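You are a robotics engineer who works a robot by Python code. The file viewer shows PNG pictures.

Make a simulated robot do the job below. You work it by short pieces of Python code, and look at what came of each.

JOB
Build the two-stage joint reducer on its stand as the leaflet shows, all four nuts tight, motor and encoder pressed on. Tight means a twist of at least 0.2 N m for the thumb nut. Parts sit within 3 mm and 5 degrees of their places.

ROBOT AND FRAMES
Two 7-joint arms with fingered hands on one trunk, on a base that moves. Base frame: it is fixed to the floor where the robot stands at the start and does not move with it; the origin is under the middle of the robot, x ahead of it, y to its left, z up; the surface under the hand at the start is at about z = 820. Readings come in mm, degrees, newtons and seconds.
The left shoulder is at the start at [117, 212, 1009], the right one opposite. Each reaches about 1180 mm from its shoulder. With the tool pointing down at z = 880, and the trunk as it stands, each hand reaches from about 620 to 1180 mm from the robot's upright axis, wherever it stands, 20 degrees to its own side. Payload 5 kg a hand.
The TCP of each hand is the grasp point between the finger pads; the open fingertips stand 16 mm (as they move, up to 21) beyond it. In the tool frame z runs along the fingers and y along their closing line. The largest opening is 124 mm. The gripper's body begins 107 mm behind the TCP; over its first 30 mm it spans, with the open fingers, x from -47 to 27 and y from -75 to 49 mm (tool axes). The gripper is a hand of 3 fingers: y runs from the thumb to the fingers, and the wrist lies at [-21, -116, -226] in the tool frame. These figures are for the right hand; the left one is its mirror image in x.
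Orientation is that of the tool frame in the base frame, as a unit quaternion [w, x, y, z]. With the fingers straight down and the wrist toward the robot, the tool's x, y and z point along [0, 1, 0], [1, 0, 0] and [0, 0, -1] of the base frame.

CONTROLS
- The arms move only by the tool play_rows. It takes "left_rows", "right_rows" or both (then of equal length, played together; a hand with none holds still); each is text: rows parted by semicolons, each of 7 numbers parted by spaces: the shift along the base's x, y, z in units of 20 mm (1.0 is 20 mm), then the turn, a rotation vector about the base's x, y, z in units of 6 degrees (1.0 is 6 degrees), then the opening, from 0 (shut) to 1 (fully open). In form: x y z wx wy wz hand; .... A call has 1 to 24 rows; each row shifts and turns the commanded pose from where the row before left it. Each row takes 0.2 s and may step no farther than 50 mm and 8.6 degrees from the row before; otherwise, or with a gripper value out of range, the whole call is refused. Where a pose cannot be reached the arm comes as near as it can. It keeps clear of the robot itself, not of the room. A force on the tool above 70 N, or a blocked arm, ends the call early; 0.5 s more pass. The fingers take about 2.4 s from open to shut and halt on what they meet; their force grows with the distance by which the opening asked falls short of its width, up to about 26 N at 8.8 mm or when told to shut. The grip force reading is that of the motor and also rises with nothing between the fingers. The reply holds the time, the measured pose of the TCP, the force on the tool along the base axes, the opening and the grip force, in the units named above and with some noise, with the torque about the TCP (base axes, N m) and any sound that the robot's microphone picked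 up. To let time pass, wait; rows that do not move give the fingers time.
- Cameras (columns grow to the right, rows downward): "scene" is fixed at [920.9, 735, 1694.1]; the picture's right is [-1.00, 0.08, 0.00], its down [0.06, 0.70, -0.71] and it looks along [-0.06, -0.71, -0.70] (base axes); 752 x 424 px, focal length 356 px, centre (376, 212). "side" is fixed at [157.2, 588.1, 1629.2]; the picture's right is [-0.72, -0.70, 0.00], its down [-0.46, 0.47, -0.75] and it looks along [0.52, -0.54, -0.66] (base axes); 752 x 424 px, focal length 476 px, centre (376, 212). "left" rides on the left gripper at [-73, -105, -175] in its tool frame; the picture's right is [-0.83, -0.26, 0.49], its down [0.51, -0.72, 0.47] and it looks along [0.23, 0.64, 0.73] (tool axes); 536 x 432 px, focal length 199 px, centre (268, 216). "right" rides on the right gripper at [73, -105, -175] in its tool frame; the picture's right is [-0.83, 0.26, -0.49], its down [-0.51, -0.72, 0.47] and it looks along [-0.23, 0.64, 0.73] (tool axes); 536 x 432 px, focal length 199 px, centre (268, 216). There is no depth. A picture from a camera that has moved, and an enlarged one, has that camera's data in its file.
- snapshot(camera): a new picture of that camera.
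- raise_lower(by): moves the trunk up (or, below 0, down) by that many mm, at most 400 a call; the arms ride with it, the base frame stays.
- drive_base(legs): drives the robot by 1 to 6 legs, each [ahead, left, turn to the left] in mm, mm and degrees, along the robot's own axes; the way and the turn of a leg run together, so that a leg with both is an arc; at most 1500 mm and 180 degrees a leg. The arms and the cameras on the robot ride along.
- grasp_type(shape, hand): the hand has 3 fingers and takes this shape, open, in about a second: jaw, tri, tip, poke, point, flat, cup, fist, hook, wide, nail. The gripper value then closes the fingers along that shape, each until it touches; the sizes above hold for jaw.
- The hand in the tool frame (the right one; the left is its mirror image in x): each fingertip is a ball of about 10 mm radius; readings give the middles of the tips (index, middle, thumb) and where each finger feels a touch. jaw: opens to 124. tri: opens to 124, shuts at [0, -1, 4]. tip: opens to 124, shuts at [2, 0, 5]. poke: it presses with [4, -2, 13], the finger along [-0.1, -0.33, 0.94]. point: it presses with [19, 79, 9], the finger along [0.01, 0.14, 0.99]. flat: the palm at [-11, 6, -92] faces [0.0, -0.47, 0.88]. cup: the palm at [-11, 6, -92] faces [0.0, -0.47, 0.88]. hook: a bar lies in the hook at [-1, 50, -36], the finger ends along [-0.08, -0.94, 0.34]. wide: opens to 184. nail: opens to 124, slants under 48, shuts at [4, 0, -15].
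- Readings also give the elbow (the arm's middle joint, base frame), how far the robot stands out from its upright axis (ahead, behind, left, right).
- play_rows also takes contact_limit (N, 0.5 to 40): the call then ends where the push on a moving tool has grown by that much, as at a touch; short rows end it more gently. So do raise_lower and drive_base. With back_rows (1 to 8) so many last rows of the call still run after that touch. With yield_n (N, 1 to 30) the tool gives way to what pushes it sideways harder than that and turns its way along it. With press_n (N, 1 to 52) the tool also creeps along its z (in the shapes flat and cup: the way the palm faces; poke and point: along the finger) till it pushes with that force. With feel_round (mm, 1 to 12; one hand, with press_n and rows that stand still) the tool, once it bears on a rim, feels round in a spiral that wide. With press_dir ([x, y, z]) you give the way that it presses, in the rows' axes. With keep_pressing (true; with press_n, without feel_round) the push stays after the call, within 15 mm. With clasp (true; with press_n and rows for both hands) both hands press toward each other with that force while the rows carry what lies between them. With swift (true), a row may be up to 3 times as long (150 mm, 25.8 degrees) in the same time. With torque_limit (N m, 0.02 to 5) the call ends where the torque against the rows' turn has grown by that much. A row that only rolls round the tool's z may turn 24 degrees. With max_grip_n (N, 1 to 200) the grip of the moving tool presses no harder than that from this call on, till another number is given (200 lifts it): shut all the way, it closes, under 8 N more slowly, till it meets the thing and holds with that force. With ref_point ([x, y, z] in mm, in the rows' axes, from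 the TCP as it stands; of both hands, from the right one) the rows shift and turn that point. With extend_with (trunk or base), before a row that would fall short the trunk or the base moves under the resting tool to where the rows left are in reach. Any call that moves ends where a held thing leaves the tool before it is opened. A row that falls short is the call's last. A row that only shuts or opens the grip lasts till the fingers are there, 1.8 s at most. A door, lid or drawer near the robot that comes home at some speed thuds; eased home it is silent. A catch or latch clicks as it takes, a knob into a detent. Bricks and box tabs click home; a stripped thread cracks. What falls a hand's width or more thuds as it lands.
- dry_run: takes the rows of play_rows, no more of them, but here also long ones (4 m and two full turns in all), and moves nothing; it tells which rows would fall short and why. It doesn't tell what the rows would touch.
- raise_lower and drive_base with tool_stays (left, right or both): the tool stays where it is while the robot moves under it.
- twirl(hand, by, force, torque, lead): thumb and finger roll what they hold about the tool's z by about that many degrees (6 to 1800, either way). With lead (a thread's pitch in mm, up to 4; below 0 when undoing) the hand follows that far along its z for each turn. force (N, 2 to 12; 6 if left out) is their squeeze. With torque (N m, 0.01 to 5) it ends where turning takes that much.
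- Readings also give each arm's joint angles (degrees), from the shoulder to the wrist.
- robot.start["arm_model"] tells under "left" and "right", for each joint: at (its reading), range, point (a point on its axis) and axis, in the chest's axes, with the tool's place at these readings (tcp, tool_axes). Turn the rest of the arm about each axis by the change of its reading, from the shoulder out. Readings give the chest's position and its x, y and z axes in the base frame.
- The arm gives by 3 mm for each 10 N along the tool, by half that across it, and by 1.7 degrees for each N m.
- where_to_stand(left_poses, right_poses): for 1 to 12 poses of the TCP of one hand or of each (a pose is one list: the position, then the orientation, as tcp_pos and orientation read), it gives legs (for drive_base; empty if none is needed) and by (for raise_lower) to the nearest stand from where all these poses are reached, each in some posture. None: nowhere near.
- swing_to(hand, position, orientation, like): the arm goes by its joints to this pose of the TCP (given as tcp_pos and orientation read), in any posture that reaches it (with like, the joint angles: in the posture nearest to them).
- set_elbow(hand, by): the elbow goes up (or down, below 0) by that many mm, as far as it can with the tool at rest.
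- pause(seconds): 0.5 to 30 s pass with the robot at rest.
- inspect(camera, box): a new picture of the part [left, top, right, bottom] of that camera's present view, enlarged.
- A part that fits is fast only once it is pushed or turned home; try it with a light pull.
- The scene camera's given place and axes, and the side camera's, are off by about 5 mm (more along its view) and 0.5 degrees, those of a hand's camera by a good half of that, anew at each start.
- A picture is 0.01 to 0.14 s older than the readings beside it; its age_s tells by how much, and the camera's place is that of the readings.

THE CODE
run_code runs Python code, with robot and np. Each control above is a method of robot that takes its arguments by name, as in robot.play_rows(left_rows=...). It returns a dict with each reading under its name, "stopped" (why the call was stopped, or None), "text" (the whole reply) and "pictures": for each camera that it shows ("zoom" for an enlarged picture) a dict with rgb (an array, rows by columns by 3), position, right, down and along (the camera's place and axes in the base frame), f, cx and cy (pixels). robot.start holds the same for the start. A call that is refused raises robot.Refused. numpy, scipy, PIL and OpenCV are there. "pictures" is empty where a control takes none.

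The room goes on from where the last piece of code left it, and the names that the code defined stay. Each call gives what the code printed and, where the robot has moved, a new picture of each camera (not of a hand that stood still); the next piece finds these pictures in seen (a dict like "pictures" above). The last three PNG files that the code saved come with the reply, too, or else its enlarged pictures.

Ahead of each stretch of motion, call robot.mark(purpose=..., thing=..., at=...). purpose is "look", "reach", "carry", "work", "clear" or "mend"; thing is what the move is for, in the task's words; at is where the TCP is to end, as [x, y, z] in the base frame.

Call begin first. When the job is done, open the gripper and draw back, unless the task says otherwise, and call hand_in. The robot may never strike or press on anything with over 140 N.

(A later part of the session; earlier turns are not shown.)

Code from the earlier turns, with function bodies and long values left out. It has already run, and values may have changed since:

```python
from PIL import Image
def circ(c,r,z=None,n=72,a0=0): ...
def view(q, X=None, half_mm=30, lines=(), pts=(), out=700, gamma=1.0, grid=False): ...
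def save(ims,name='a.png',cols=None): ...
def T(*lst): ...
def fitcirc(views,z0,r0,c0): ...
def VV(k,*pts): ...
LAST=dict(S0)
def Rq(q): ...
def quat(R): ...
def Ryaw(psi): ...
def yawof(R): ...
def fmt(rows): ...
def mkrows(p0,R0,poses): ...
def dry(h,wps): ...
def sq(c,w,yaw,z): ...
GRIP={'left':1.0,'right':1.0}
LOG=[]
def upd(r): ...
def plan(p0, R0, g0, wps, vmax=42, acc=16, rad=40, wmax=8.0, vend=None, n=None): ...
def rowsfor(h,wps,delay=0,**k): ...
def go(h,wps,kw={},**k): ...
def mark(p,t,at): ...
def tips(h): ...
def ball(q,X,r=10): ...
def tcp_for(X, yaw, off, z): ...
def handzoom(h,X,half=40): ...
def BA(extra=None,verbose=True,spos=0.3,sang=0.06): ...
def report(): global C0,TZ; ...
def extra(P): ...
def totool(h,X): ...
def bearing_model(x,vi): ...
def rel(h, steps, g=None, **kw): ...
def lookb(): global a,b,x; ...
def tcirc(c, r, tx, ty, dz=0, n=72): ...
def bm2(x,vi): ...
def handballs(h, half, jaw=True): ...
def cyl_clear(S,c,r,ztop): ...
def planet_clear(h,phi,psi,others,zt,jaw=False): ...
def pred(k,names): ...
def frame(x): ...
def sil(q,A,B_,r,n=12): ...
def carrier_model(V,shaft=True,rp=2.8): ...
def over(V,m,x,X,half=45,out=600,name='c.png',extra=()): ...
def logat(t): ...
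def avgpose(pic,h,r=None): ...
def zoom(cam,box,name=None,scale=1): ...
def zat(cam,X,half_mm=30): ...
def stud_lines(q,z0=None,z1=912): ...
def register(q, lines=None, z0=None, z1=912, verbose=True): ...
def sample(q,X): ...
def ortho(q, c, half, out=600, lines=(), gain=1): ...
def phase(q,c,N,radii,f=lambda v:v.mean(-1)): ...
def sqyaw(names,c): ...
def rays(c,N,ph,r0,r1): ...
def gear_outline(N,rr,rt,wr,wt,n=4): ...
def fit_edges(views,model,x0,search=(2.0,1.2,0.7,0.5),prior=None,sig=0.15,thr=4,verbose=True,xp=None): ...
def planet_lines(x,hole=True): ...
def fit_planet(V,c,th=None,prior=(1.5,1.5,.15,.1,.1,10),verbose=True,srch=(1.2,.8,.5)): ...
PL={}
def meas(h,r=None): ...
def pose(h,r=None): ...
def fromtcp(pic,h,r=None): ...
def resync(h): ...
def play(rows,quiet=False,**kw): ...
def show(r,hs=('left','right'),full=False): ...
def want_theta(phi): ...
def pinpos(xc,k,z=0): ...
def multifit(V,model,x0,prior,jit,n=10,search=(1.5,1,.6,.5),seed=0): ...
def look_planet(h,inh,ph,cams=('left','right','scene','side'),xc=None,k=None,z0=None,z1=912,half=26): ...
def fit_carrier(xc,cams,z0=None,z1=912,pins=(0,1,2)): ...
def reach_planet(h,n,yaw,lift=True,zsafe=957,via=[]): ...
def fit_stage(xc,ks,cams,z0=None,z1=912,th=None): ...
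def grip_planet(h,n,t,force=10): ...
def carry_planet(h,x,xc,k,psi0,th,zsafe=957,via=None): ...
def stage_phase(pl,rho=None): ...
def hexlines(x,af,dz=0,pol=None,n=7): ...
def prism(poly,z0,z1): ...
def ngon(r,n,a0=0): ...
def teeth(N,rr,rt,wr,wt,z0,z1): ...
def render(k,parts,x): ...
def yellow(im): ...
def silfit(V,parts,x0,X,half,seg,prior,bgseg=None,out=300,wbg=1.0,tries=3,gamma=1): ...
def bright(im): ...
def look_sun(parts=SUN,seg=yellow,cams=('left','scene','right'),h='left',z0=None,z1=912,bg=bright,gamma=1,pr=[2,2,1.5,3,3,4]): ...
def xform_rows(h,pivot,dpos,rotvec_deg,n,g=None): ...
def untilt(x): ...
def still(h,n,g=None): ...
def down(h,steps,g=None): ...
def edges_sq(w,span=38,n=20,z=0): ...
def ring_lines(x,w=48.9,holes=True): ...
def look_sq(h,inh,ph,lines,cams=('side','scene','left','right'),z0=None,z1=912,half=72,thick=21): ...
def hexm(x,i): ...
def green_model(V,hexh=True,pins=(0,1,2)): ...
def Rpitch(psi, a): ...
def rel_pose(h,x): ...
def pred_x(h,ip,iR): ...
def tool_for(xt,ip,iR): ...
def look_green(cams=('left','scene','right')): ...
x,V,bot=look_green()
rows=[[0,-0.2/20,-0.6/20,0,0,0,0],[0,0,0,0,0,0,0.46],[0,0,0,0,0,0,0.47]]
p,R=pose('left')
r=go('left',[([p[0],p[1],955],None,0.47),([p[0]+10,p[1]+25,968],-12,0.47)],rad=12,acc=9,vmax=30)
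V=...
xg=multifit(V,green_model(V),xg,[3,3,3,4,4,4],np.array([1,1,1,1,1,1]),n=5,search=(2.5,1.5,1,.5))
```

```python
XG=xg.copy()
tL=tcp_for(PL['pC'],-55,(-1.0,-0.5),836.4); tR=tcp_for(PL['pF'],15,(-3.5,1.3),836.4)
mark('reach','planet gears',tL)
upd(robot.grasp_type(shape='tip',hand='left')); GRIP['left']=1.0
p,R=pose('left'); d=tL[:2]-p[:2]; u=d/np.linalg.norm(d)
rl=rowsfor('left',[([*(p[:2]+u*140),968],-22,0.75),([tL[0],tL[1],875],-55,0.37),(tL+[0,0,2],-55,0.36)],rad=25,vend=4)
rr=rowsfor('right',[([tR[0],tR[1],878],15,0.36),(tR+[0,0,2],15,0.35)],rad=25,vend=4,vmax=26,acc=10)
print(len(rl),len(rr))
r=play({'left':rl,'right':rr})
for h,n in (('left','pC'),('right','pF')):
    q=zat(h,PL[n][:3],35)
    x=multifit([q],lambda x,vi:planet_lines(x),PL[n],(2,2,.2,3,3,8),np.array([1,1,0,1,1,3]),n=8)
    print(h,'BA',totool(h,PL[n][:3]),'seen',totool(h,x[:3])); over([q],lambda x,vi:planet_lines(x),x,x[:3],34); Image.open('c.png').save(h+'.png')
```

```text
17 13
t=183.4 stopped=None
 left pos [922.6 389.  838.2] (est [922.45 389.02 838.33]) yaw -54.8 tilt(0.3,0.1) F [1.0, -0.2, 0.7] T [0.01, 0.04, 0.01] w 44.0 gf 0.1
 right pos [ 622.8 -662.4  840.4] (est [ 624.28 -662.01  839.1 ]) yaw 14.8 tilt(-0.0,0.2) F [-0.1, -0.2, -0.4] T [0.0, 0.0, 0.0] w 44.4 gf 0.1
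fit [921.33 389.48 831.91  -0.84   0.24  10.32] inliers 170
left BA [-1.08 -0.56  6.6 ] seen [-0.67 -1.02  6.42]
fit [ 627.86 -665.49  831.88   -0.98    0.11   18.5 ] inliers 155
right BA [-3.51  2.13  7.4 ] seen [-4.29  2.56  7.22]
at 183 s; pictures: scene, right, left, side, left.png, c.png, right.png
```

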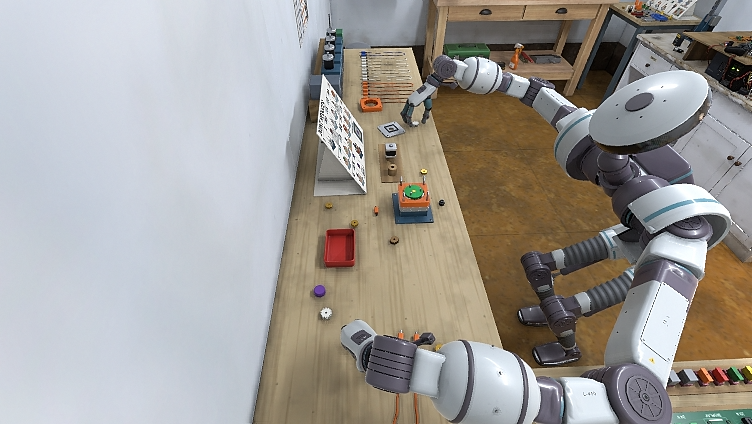

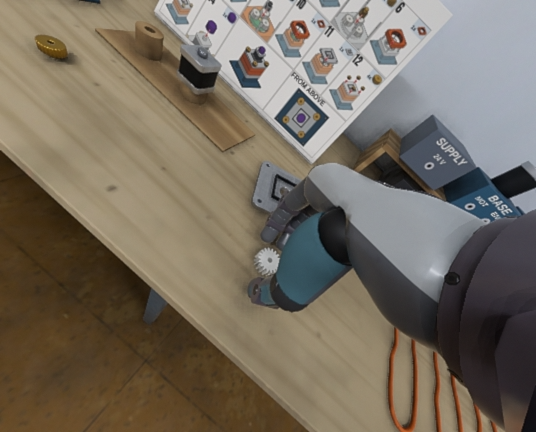

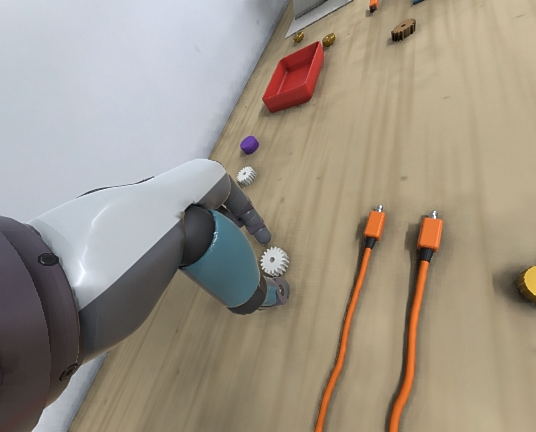

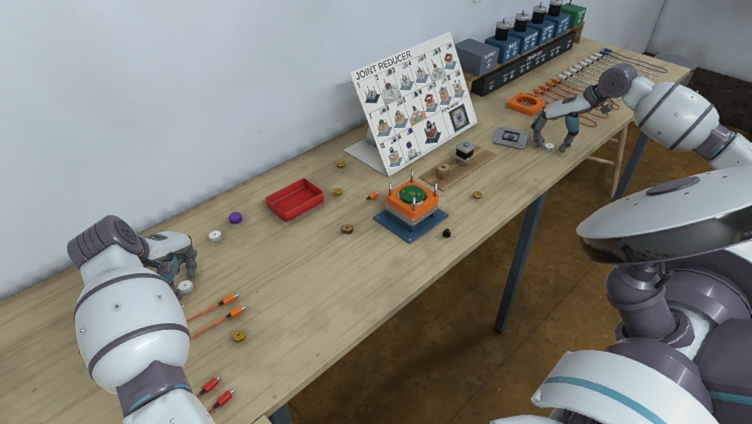

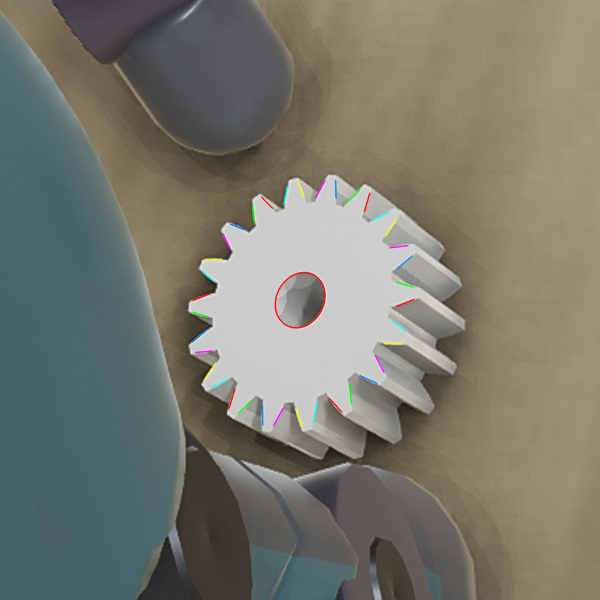

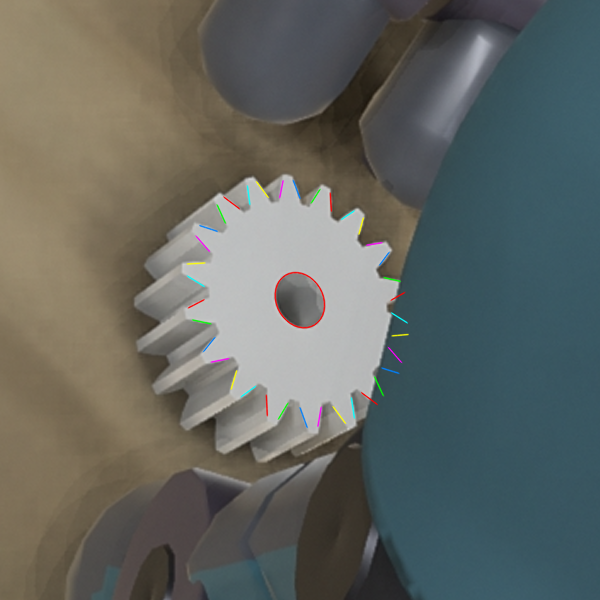

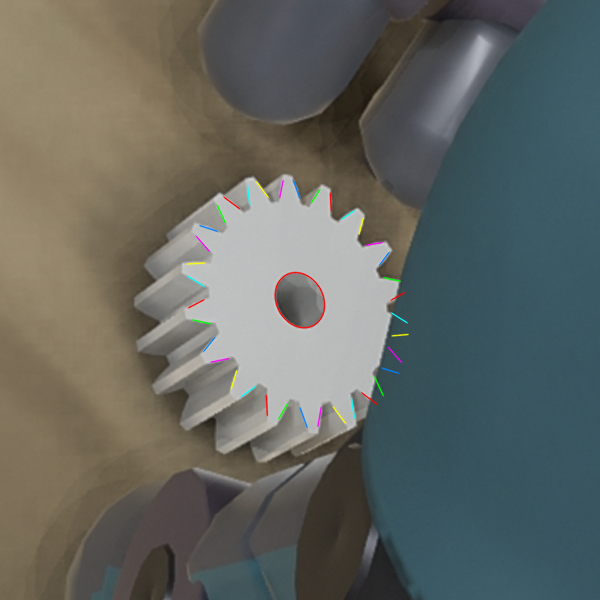

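```python
rows={}
for h,t in (('left',tL),('right',tR)):
    p,R=pose(h); pm=meas(h)[0]; d=t-(p*.7+pm*.3); d[2]=min(d[2],0); print(h,d)
    rows[h]=[[d[0]*.6/20,d[1]*.6/20,d[2]*.7/20,0,0,0,0.33],[d[0]*.4/20,d[1]*.4/20,d[2]*.3/20,0,0,0,0.30],[0,0,0,0,0,0,0],[0,0,0,0,0,0,0]]
r=play(rows,max_grip_n=10)
XP={}
for h,n in (('left','pC'),('right','pF')):
    q=zat(h,PL[n][:3],35)
    x=multifit([q],lambda x,vi:planet_lines(x),PL[n],(2,2,.2,3,3,8),np.array([1,1,0,1,1,3]),n=8); XP[h]=x
    print(h,'seen',totool(h,x[:3]),LAST[h+'_fingertips']); over([q],lambda x,vi:planet_lines(x),x,x[:3],34); Image.open('c.png').save(h+'.png')
import os; os.remove('c.png')
```

```text
left [-0.13  0.02 -1.89]
right [ 1.24  0.32 -3.09]
t=185.8 stopped=None
 left pos [922.3 390.8 836.4] (est [922.31 389.65 836.43]) yaw -54.7 tilt(0.3,0.1) F [0.6, 0.0, 2.7] T [0.01, 0.0, 0.0] w 25.1 gf 9.7
 right pos [ 625.  -662.4  835.8] (est [ 625.33 -661.94  835.94]) yaw 14.8 tilt(-0.0,0.2) F [-0.3, -0.6, 0.9] T [-0.03, 0.02, -0.01] w 18.2 gf 6.8
  left_mean force: [-0.14, -0.32, 2.26]
  left_touch: [[-2.0, 12.5, 4.8], None, [-0.8, -12.2, 4.9]]
  right_mean force: [-0.04, 0.22, 1.4]
  right_touch: [[3.3, 10.9, 5.3], [-12.4, 12.6, 4.8], [-1.8, -12.2, 4.8]]
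fit [920.37 390.43 831.75  -1.34   0.18   9.1 ] inliers 120
left seen [-1.16 -1.76  4.67] [[-1.9, 19.7, 4.2], [12.9, -2.8, -71.0], [0.0, -21.3, 3.5]]
fit [ 625.51 -666.52  831.7    -0.53    0.05   16.91] inliers 85
right seen [-4.49 -1.    4.22] [[7.5, 16.7, 4.0], [-15.8, 19.3, 4.4], [0.0, -20.4, 2.7]]
at 186 s; pictures: scene, right, left, side, left.png, right.png
```

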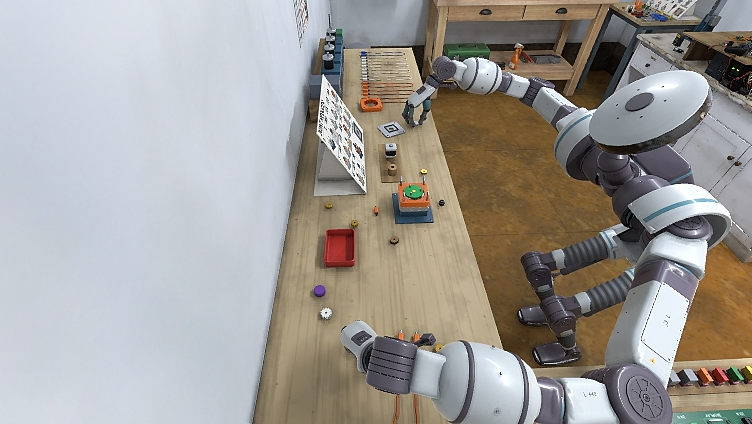

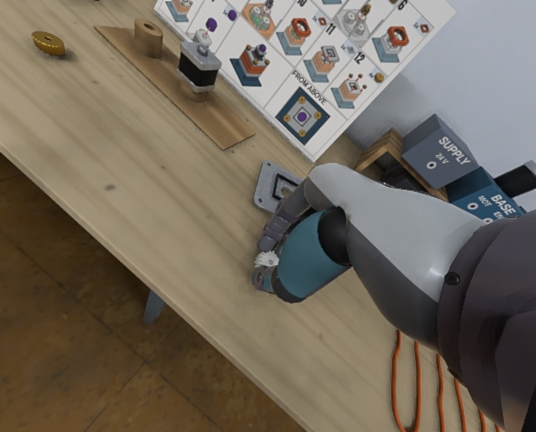

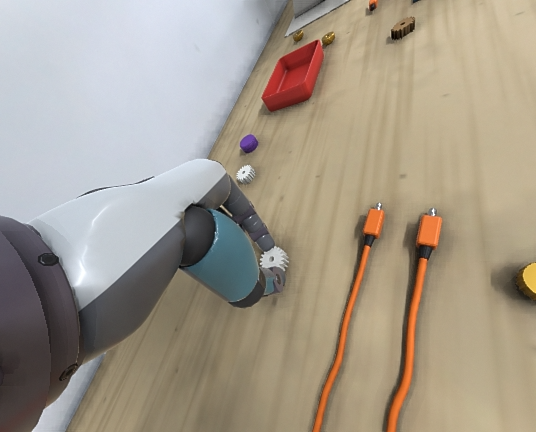

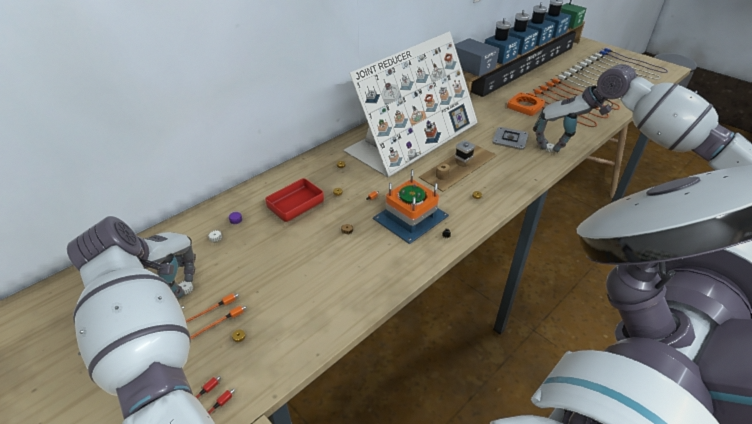

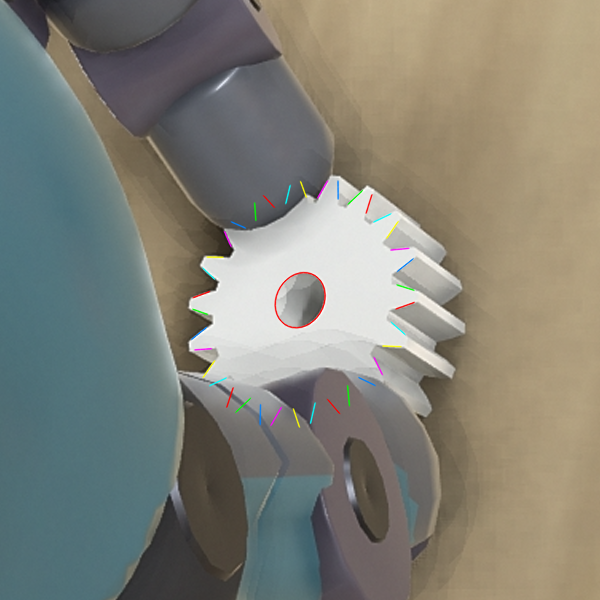

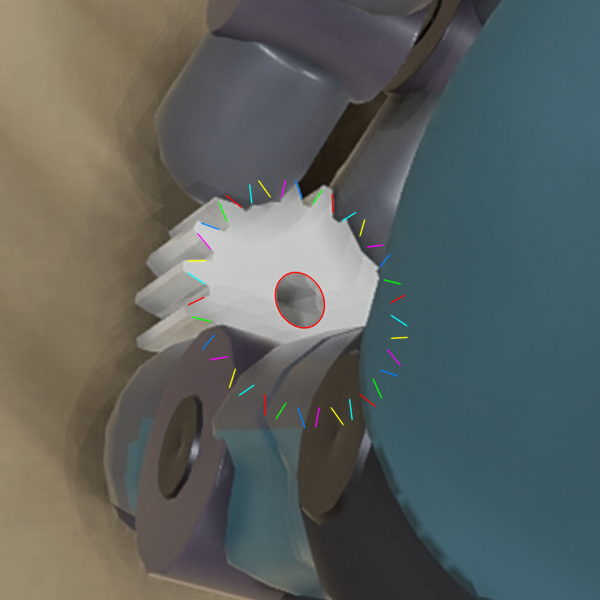

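```python
TH2=want_theta(XG[5]); print('theta',TH2)
def carry_rows(h,x,xc,k,psi0,th,zsafe=965,via=None,hover=5):
    p,R=pose(h); inh=totool(h,x[:3]); inh[2]+=1; ph=x[5]-yawof(R)+(1.5 if h=='left' else 0)
    psi=psi0+((th-ph-psi0+10)%20-10)
    pin=pinpos(xc,k,11); t=tcp_for(pin,psi,inh[:2],pin[2]+hover+12+inh[2]); print('psi',psi,'t',t,'inh',inh)
    return inh,ph,psi,t
inhR,phR,psiR,t=carry_rows('right',XP['right'],XG,1,0,TH2)
inhL,phL,psiL,t2=carry_rows('left',XP['left'],XG,2,-103,TH2)
mark('carry','planet gear',t-[0,0,15])
p,R=pose('right'); d=t[:2]-p[:2]; u=d/np.linalg.norm(d)
rr=rowsfor('right',[(p+[0,0,30],None),([*(t[:2]-u*130),972],psiR+(15-psiR)*.2),([t[0],t[1],965],psiR),(t,psiR)],rad=20,vend=3,vmax=40,acc=12)
rr+=[[0,0,0,0,0,0,0] for _ in range(2)]
p,R=pose('left')
rl=rowsfor('left',[(p+[0,0,30],None),([790,150,965],-80)],rad=20,vend=4,vmax=26,acc=10)
print(len(rr),len(rl))
r=play({'right':rr,'left':rl})
x,V=look_planet('right',inhR,phR,cams=('right','left','scene','side'),xc=XG,k=1,z0=897)
```

```text
theta 13.01432306719812
psi -9.053414651436867 t [ 702.94 -123.76  933.42] inh [-4.49 -1.    5.22]
psi -112.41045659289898 t [ 733.59 -152.41  933.82] inh [-1.16 -1.76  5.67]
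21 15
t=190.2 stopped=None
 right pos [ 702.7 -122.8  935.2] (est [ 702.85 -123.43  934.04]) yaw -9.2 tilt(0.0,0.0) F [0.1, 0.3, 0.4] T [0.0, 0.02, 0.02] w 17.6 gf 7.2
 left pos [790.5 148.6 966.4] (est [790.17 149.51 965.49]) yaw -80.4 tilt(-0.2,-0.2) F [0.6, 0.2, -0.8] T [0.03, -0.01, 0.0] w 20.1 gf 9.1
  left_mean force: [0.11, 0.02, 0.14]
  left_touch: [[-2.3, 12.7, 6.9], None, [-1.0, -12.4, 7.3]]
  right_mean force: [-0.16, -0.15, -0.48]
  right_touch: [[2.7, 9.4, 5.3], [-11.7, 10.9, 5.3], [-1.6, -13.0, 6.0]]
reg right [-0.24 -1.07  0.  ]
reg left [-1.11  0.18  0.  ]
fit [ 701.31 -127.75  928.84   -4.42    0.33   11.71] inliers 87
fit [ 701.06 -127.48  929.34   -4.22    0.18   11.64] inliers 251
in hand [-4.29 -1.12  4.71] bottom [ 701.94 -127.52  917.37]
pin [ 701.24 -128.04  911.2 ] delta [-0.71 -0.52 -6.17]
at 190 s; pictures: scene, right, left, side, c.png
```

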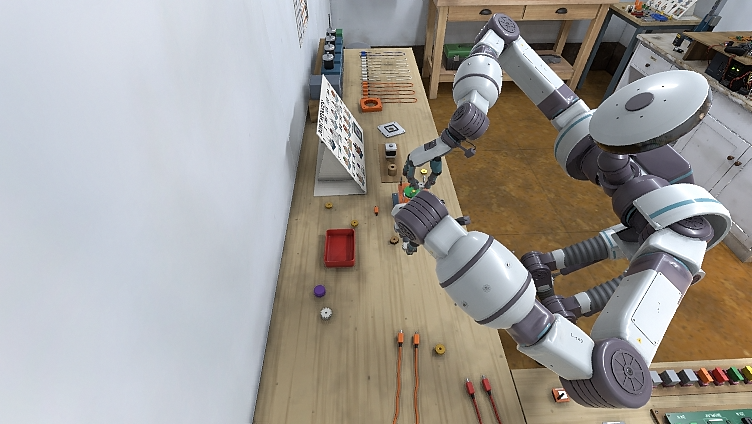

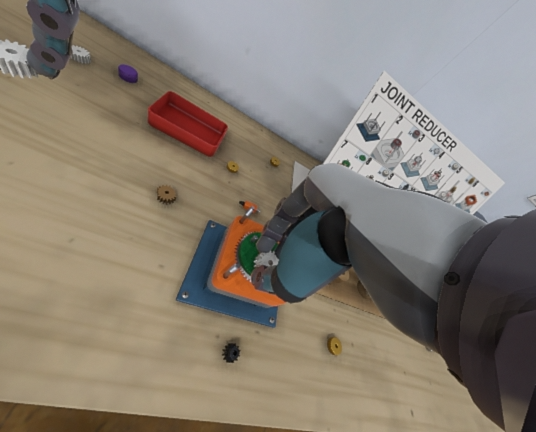

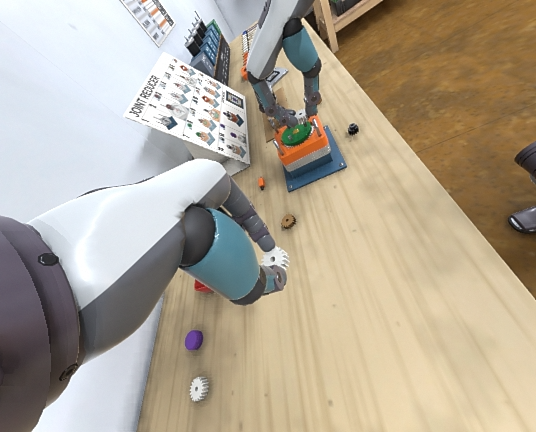

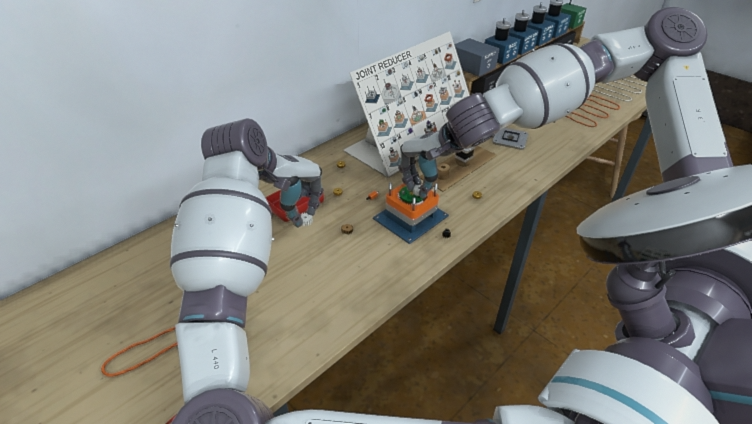

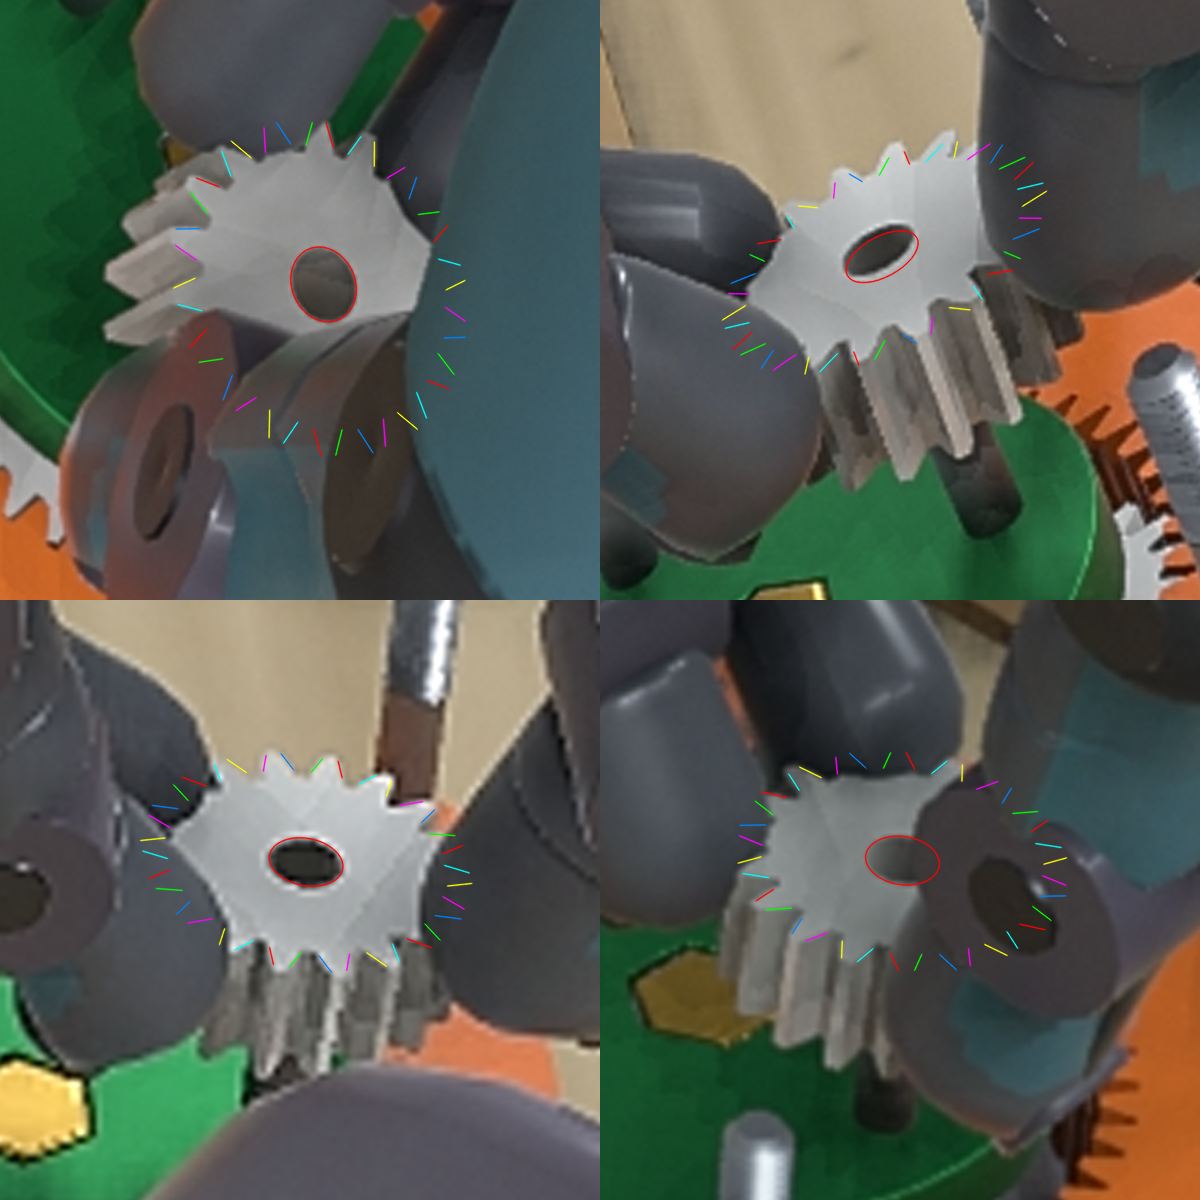

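```python
xR=x.copy()
print(LAST['left_fingertips'],LAST['right_fingertips'])
p,R=pose('left'); X=p+R.apply(inhL)
V=[zat('left',X,35),zat('side',X,30),zat('right',X,35)]
xl=multifit(V[:1],lambda x,vi:planet_lines(x),[*X,0,0,(phL+yawof(R))%20],(2,2,2,6,6,6),np.array([1,1,1,2,2,2]),n=8)
print(totool('left',xl[:3]))
over(V,lambda x,vi:planet_lines(x),xl,X,30)
print([ (round(l['time_s'],1),l['left_grip_width'],l['left_finger_force'],l.get('left_touch'),l['left_fingertips'][0],l['left_fingertips'][2]) for l in LOG if 'left_tcp_pos' in l and 55<l['time_s']<104 and l.get('left_touch')])
```

```text
[[-1.9, 19.4, 4.6], [12.9, -2.8, -71.0], [-1.0, -21.6, 3.8]] [[7.5, 16.7, 4.0], [-15.3, 18.1, 4.9], [0.8, -19.9, 3.4]]
fit [787.45 149.5  960.95  -0.62   1.18   4.9 ] inliers 118
[-2.68 -0.46  4.55]
[(57.4, 21.2, 9.7, [[-1.9, 12.3, 6.3], None, [0.3, -13.9, 6.2]], [-2.3, 19.2, 4.9], [0.5, -23.0, 3.5]), (60.4, 21.5, 9.7, [[-1.1, 11.6, 6.3], None, [-0.7, -13.6, 6.3]], [-1.9, 18.7, 5.2], [-0.6, -22.1, 3.8]), (63.1, 21.5, 10.2, [[-2.2, 12.2, 5.9], None, [-1.1, -13.8, 7.3]], [-1.4, 17.9, 4.7], [-0.6, -22.1, 3.8]), (70.2, 24.7, 10.2, [[-1.4, 13.0, 5.2], None, [-2.3, -14.2, 5.4]], [-1.8, 19.9, 5.3], [0.2, -21.8, 3.0]), (74.1, 22.5, 10.2, [[-2.1, 11.9, 5.3], None, [-1.8, -13.1, 7.0]], [-1.9, 19.2, 4.8], [-0.7, -20.0, 3.5]), (76.5, 22.0, 9.7, [[-2.1, 12.3, 6.4], None, [-2.1, -14.7, 6.7]], [-1.9, 19.2, 4.8], [-0.7, -20.0, 3.5]), (78.2, 35.6, 0.1, [[5.5, 34.7, 7.6], None, None], [-0.8, 27.0, 4.7], [0.1, -27.4, 5.2]), (84.5, 28.8, 9.9, [[-2.2, 13.1, 4.7], None, [-1.1, -13.1, 5.2]], [-1.7, 20.6, 3.4], [0.0, -21.4, 3.0]), (88.7, 27.7, 9.7, [[-1.8, 14.5, 5.2], None, [-1.2, -12.1, 5.8]], [-1.7, 20.6, 3.4], [-1.1, -19.5, 2.9]), (91.1, 27.7, 10.0, [[-2.1, 14.0, 4.8], None, [-1.0, -12.1, 5.3]], [-1.7,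 20.6, 3.4], [-1.1, -19.5, 2.9]), (98.6, 6.3, 9.4, [[-1.7, 3.8, 6.0], None, [-2.7, -9.2, 5.2]], [-2.9, 11.7, 4.8], [0.7, -16.3, 3.0]), (101.6, 6.3, 10.1, [[-1.9, 3.8, 5.9], None, [-1.2, -9.4, 6.3]], [-2.9, 11.7, 4.8], [0.7, -16.3, 3.0])]
at 190 s; pictures: c.png
```

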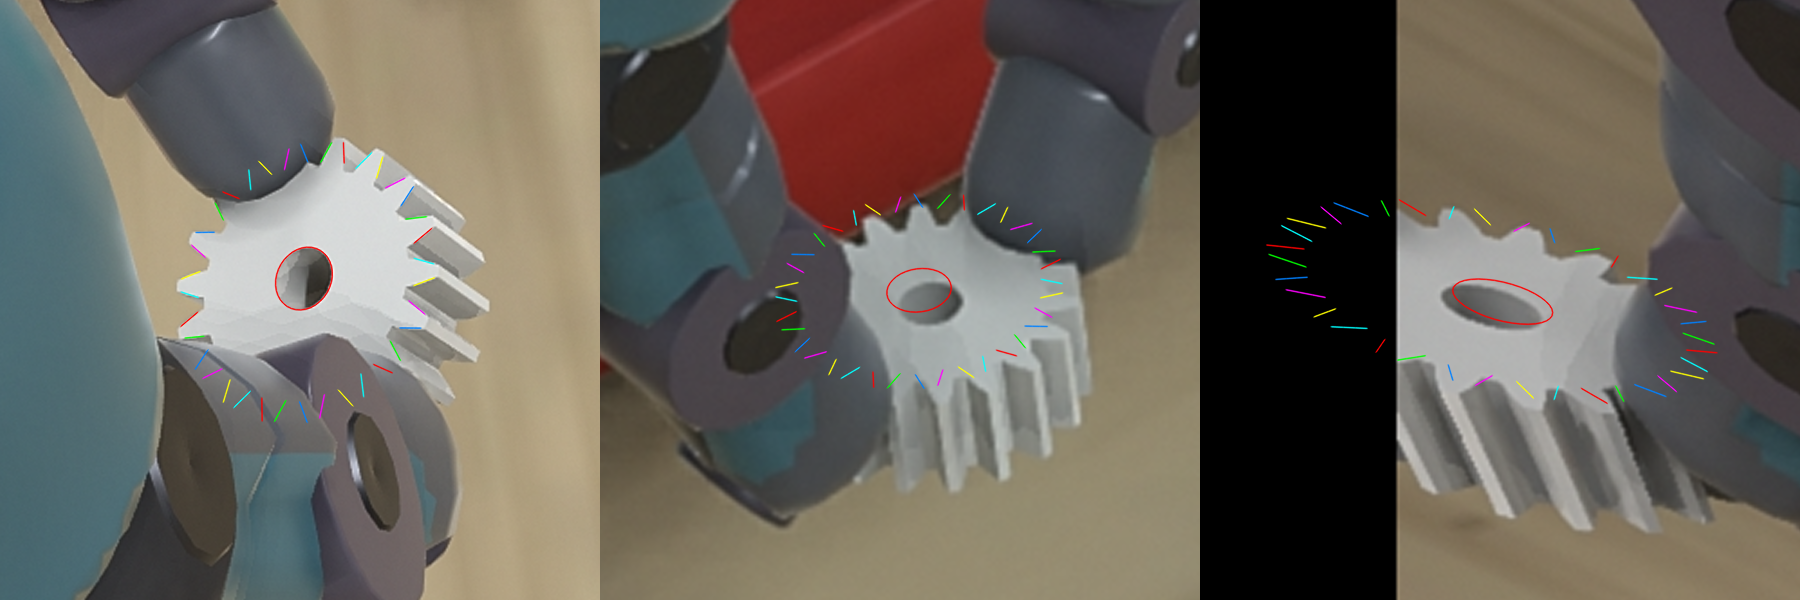

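```python
x=xR; bot=x[:3]+frame(x).apply([0,0,-12])
rows=xform_rows('right',bot,[-0.6,-0.6,-3.0],untilt(x)*0.8+[0,0,1.0],2)+down('right',[1.5,1.5,1.5,2,2.5,2.5,1])
r=play({'right':rows},contact_limit=3)
x,V=look_planet('right',inhR,phR,cams=('right','left','scene','side'),xc=XG,k=1,z0=897); print(x)
```

```text
t=192.4 stopped=None
 right pos [ 705.3 -125.8  917.8] (est [ 703.91 -124.66  918.24]) yaw -8.0 tilt(-3.2,0.1) F [-1.1, 0.1, 2.4] T [-0.01, -0.06, -0.02] w 16.7 gf 9.6
  right_touch: [[4.6, 11.0, 6.2], [-13.3, 14.1, 4.7], [-2.1, -13.1, 5.3]]
reg right [-0.07 -0.35  0.  ]
reg left [-1.06  0.12 -0.  ]
fit [ 702.71 -130.02  913.14   -1.34   -0.31   13.34] inliers 84
fit [ 702.42 -129.8   913.48    0.06    0.11   13.24] inliers 183
in hand [-5.26 -0.48  4.83] bottom [ 702.4  -129.82  901.48]
pin [ 701.24 -128.04  911.2 ] delta [-1.16  1.78  9.72]
[ 702.42 -129.8   913.48    0.06    0.11   13.24]
at 192 s; pictures: scene, right, side, c.png
```

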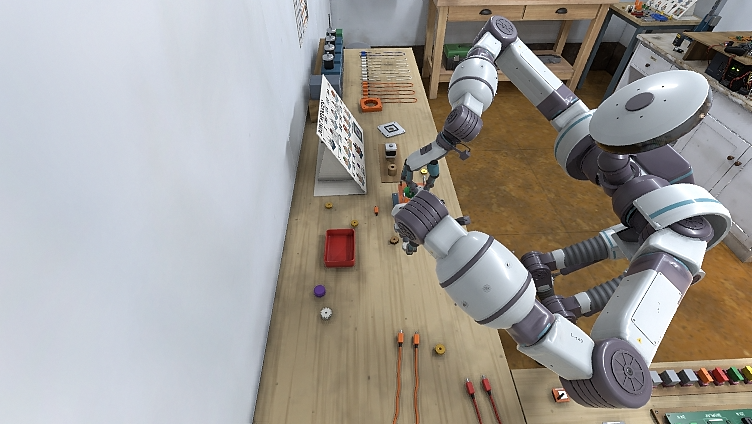

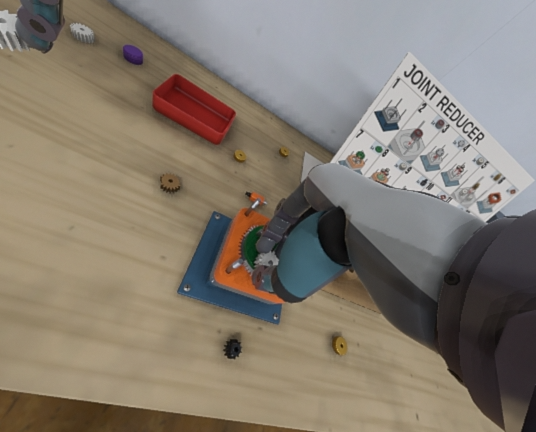

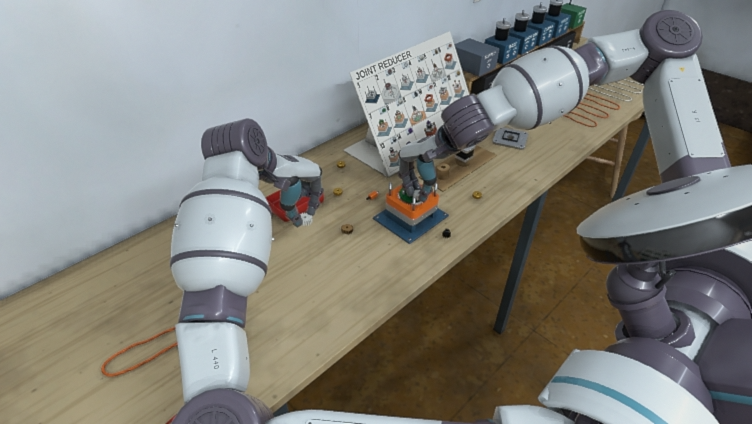

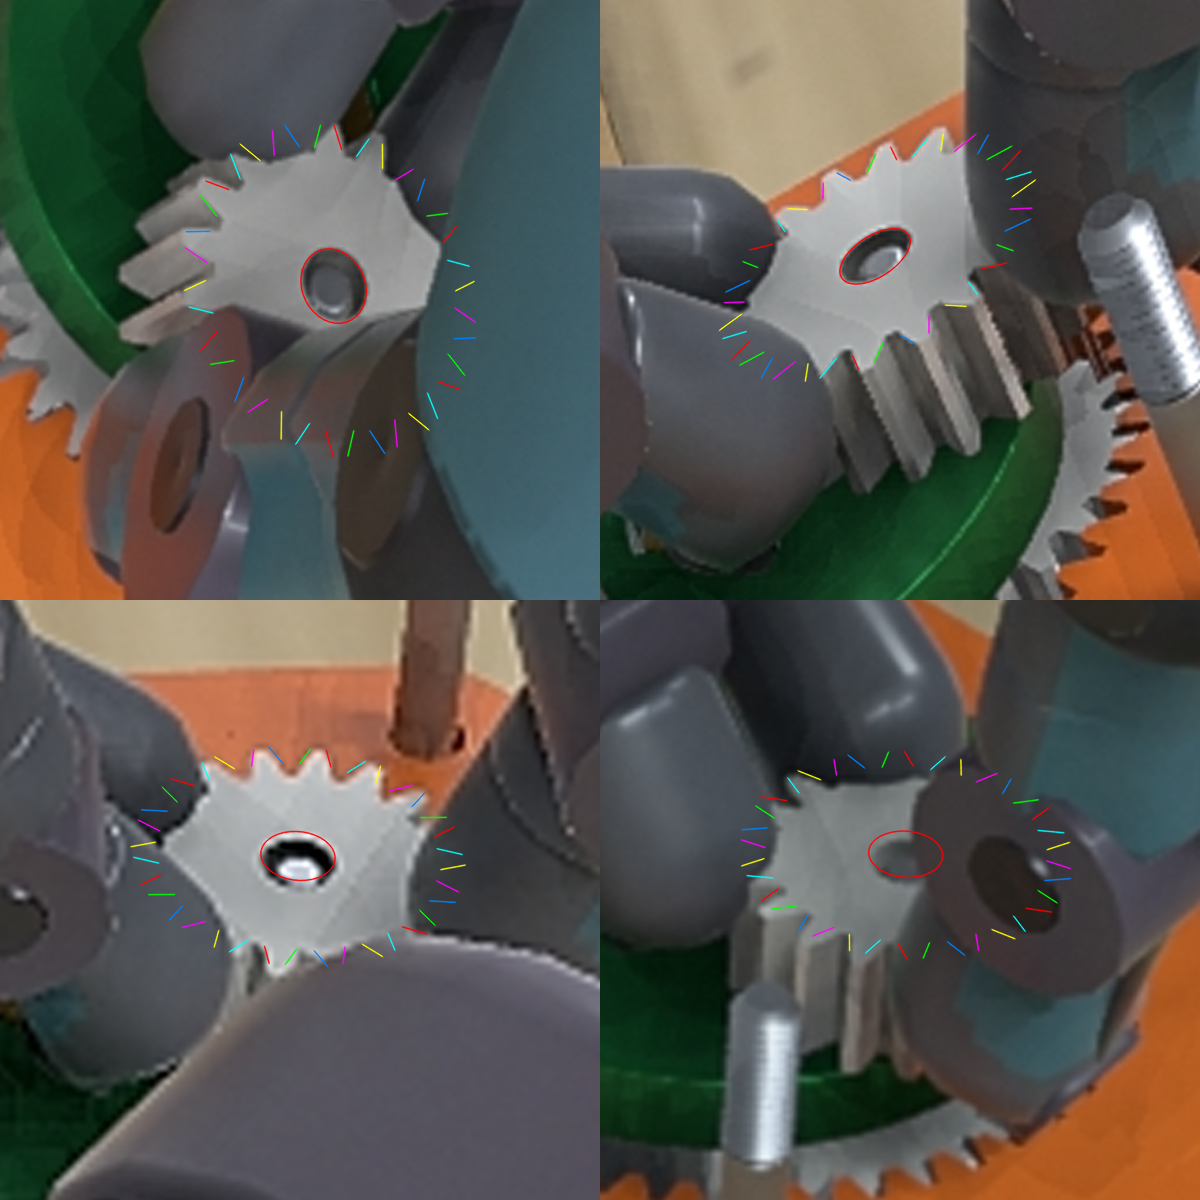

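```python
xg,V,mdl=fit_carrier(XG,('right','left','scene','side'),z0=897,pins=(0,))
over(V,mdl,xg,xg[:3],48); print(xg-XG, pinpos(xg,1,11))
```

```text
fit [ 724.42 -130.67  900.46   -1.26   -0.41   56.72] inliers 208
[ 0.75 -0.74  0.24 -1.17 -0.18  1.65] [ 701.72 -129.46  910.98]
at 192 s; pictures: c.png
```

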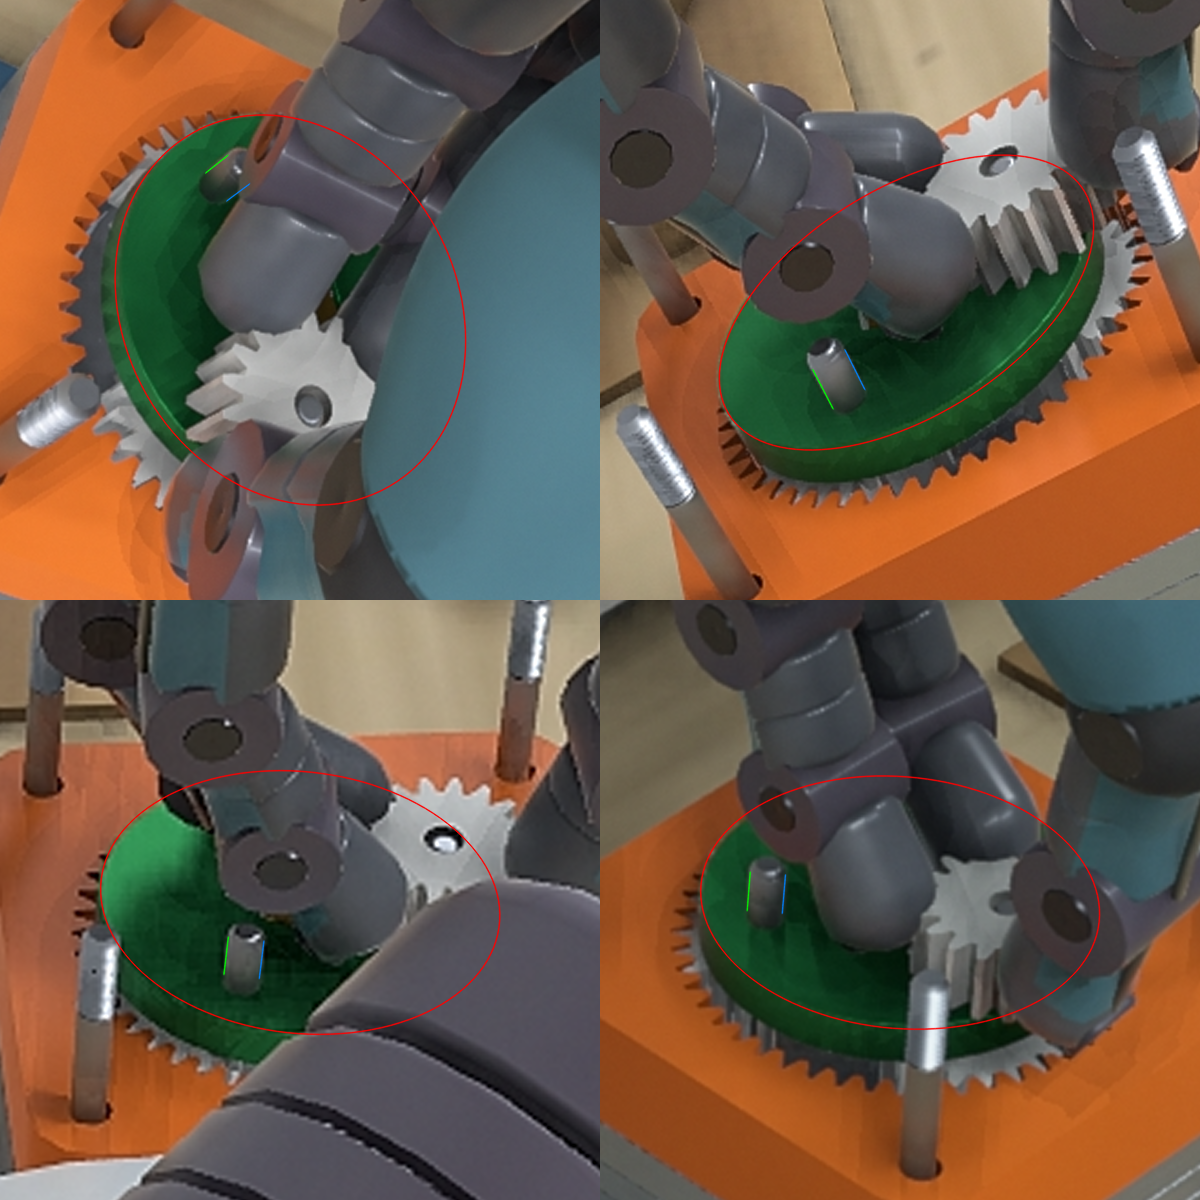

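```python
rows=[[-0.6/20,0.4/20,0.3/20,0,0,0,0],[-0.6/20,0.4/20,0.2/20,0,0,0,0],[-0.3/20,0,0.5/20,0,0,0,0.225],[0,0,0.5/20,0,0,0,0.225]]
r=play({'right':rows})
p,R=pose('right'); W_R=np.array([705,-440,985.])
mark('clear','planet gear',W_R)
r=go('right',[([p[0],p[1],962],None,0.235),([p[0],p[1]-90,978],0,0.4),(W_R,28,0.85)],rad=18,acc=12,vmax=42)
xg,V,mdl=fit_carrier(XG,('right','left','scene','side'),z0=897,pins=(0,2))
xp=multifit(V,lambda x,vi:planet_lines(x),[*pinpos(xg,1,12),0,0,13],(2,2,2,2,2,20),np.array([.8,.8,.3,0,0,3]),n=6)
over(V,lambda x,i:mdl(xg,i)+planet_lines(xp),xg,xg[:3],48); print(xg, pinpos(xg,1,12))
```

```text
t=194.4 stopped=None
 right pos [ 702.4 -122.3  919.7] (est [ 702.41 -123.31  919.72]) yaw -8.0 tilt(-3.2,0.2) F [-0.5, -0.8, 0.6] T [0.05, 0.01, 0.01] w 27.6 gf 0.0
t=197.3 stopped=None
 right pos [ 704.7 -439.6  985.2] (est [ 704.89 -439.86  985.07]) yaw 28.2 tilt(-0.0,-0.3) F [-1.1, -0.2, 0.2] T [0.0, 0.02, -0.01] w 79.1 gf 0.0
fit [ 724.26 -130.79  900.36    0.07   -0.49   56.25] inliers 394
fit [ 701.58 -128.97  912.75   -0.33   -0.39   17.87] inliers 367
[ 724.26 -130.79  900.36    0.07   -0.49   56.25] [ 701.83 -129.42  912.4 ]
at 198 s; pictures: scene, right, side, c.png
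```

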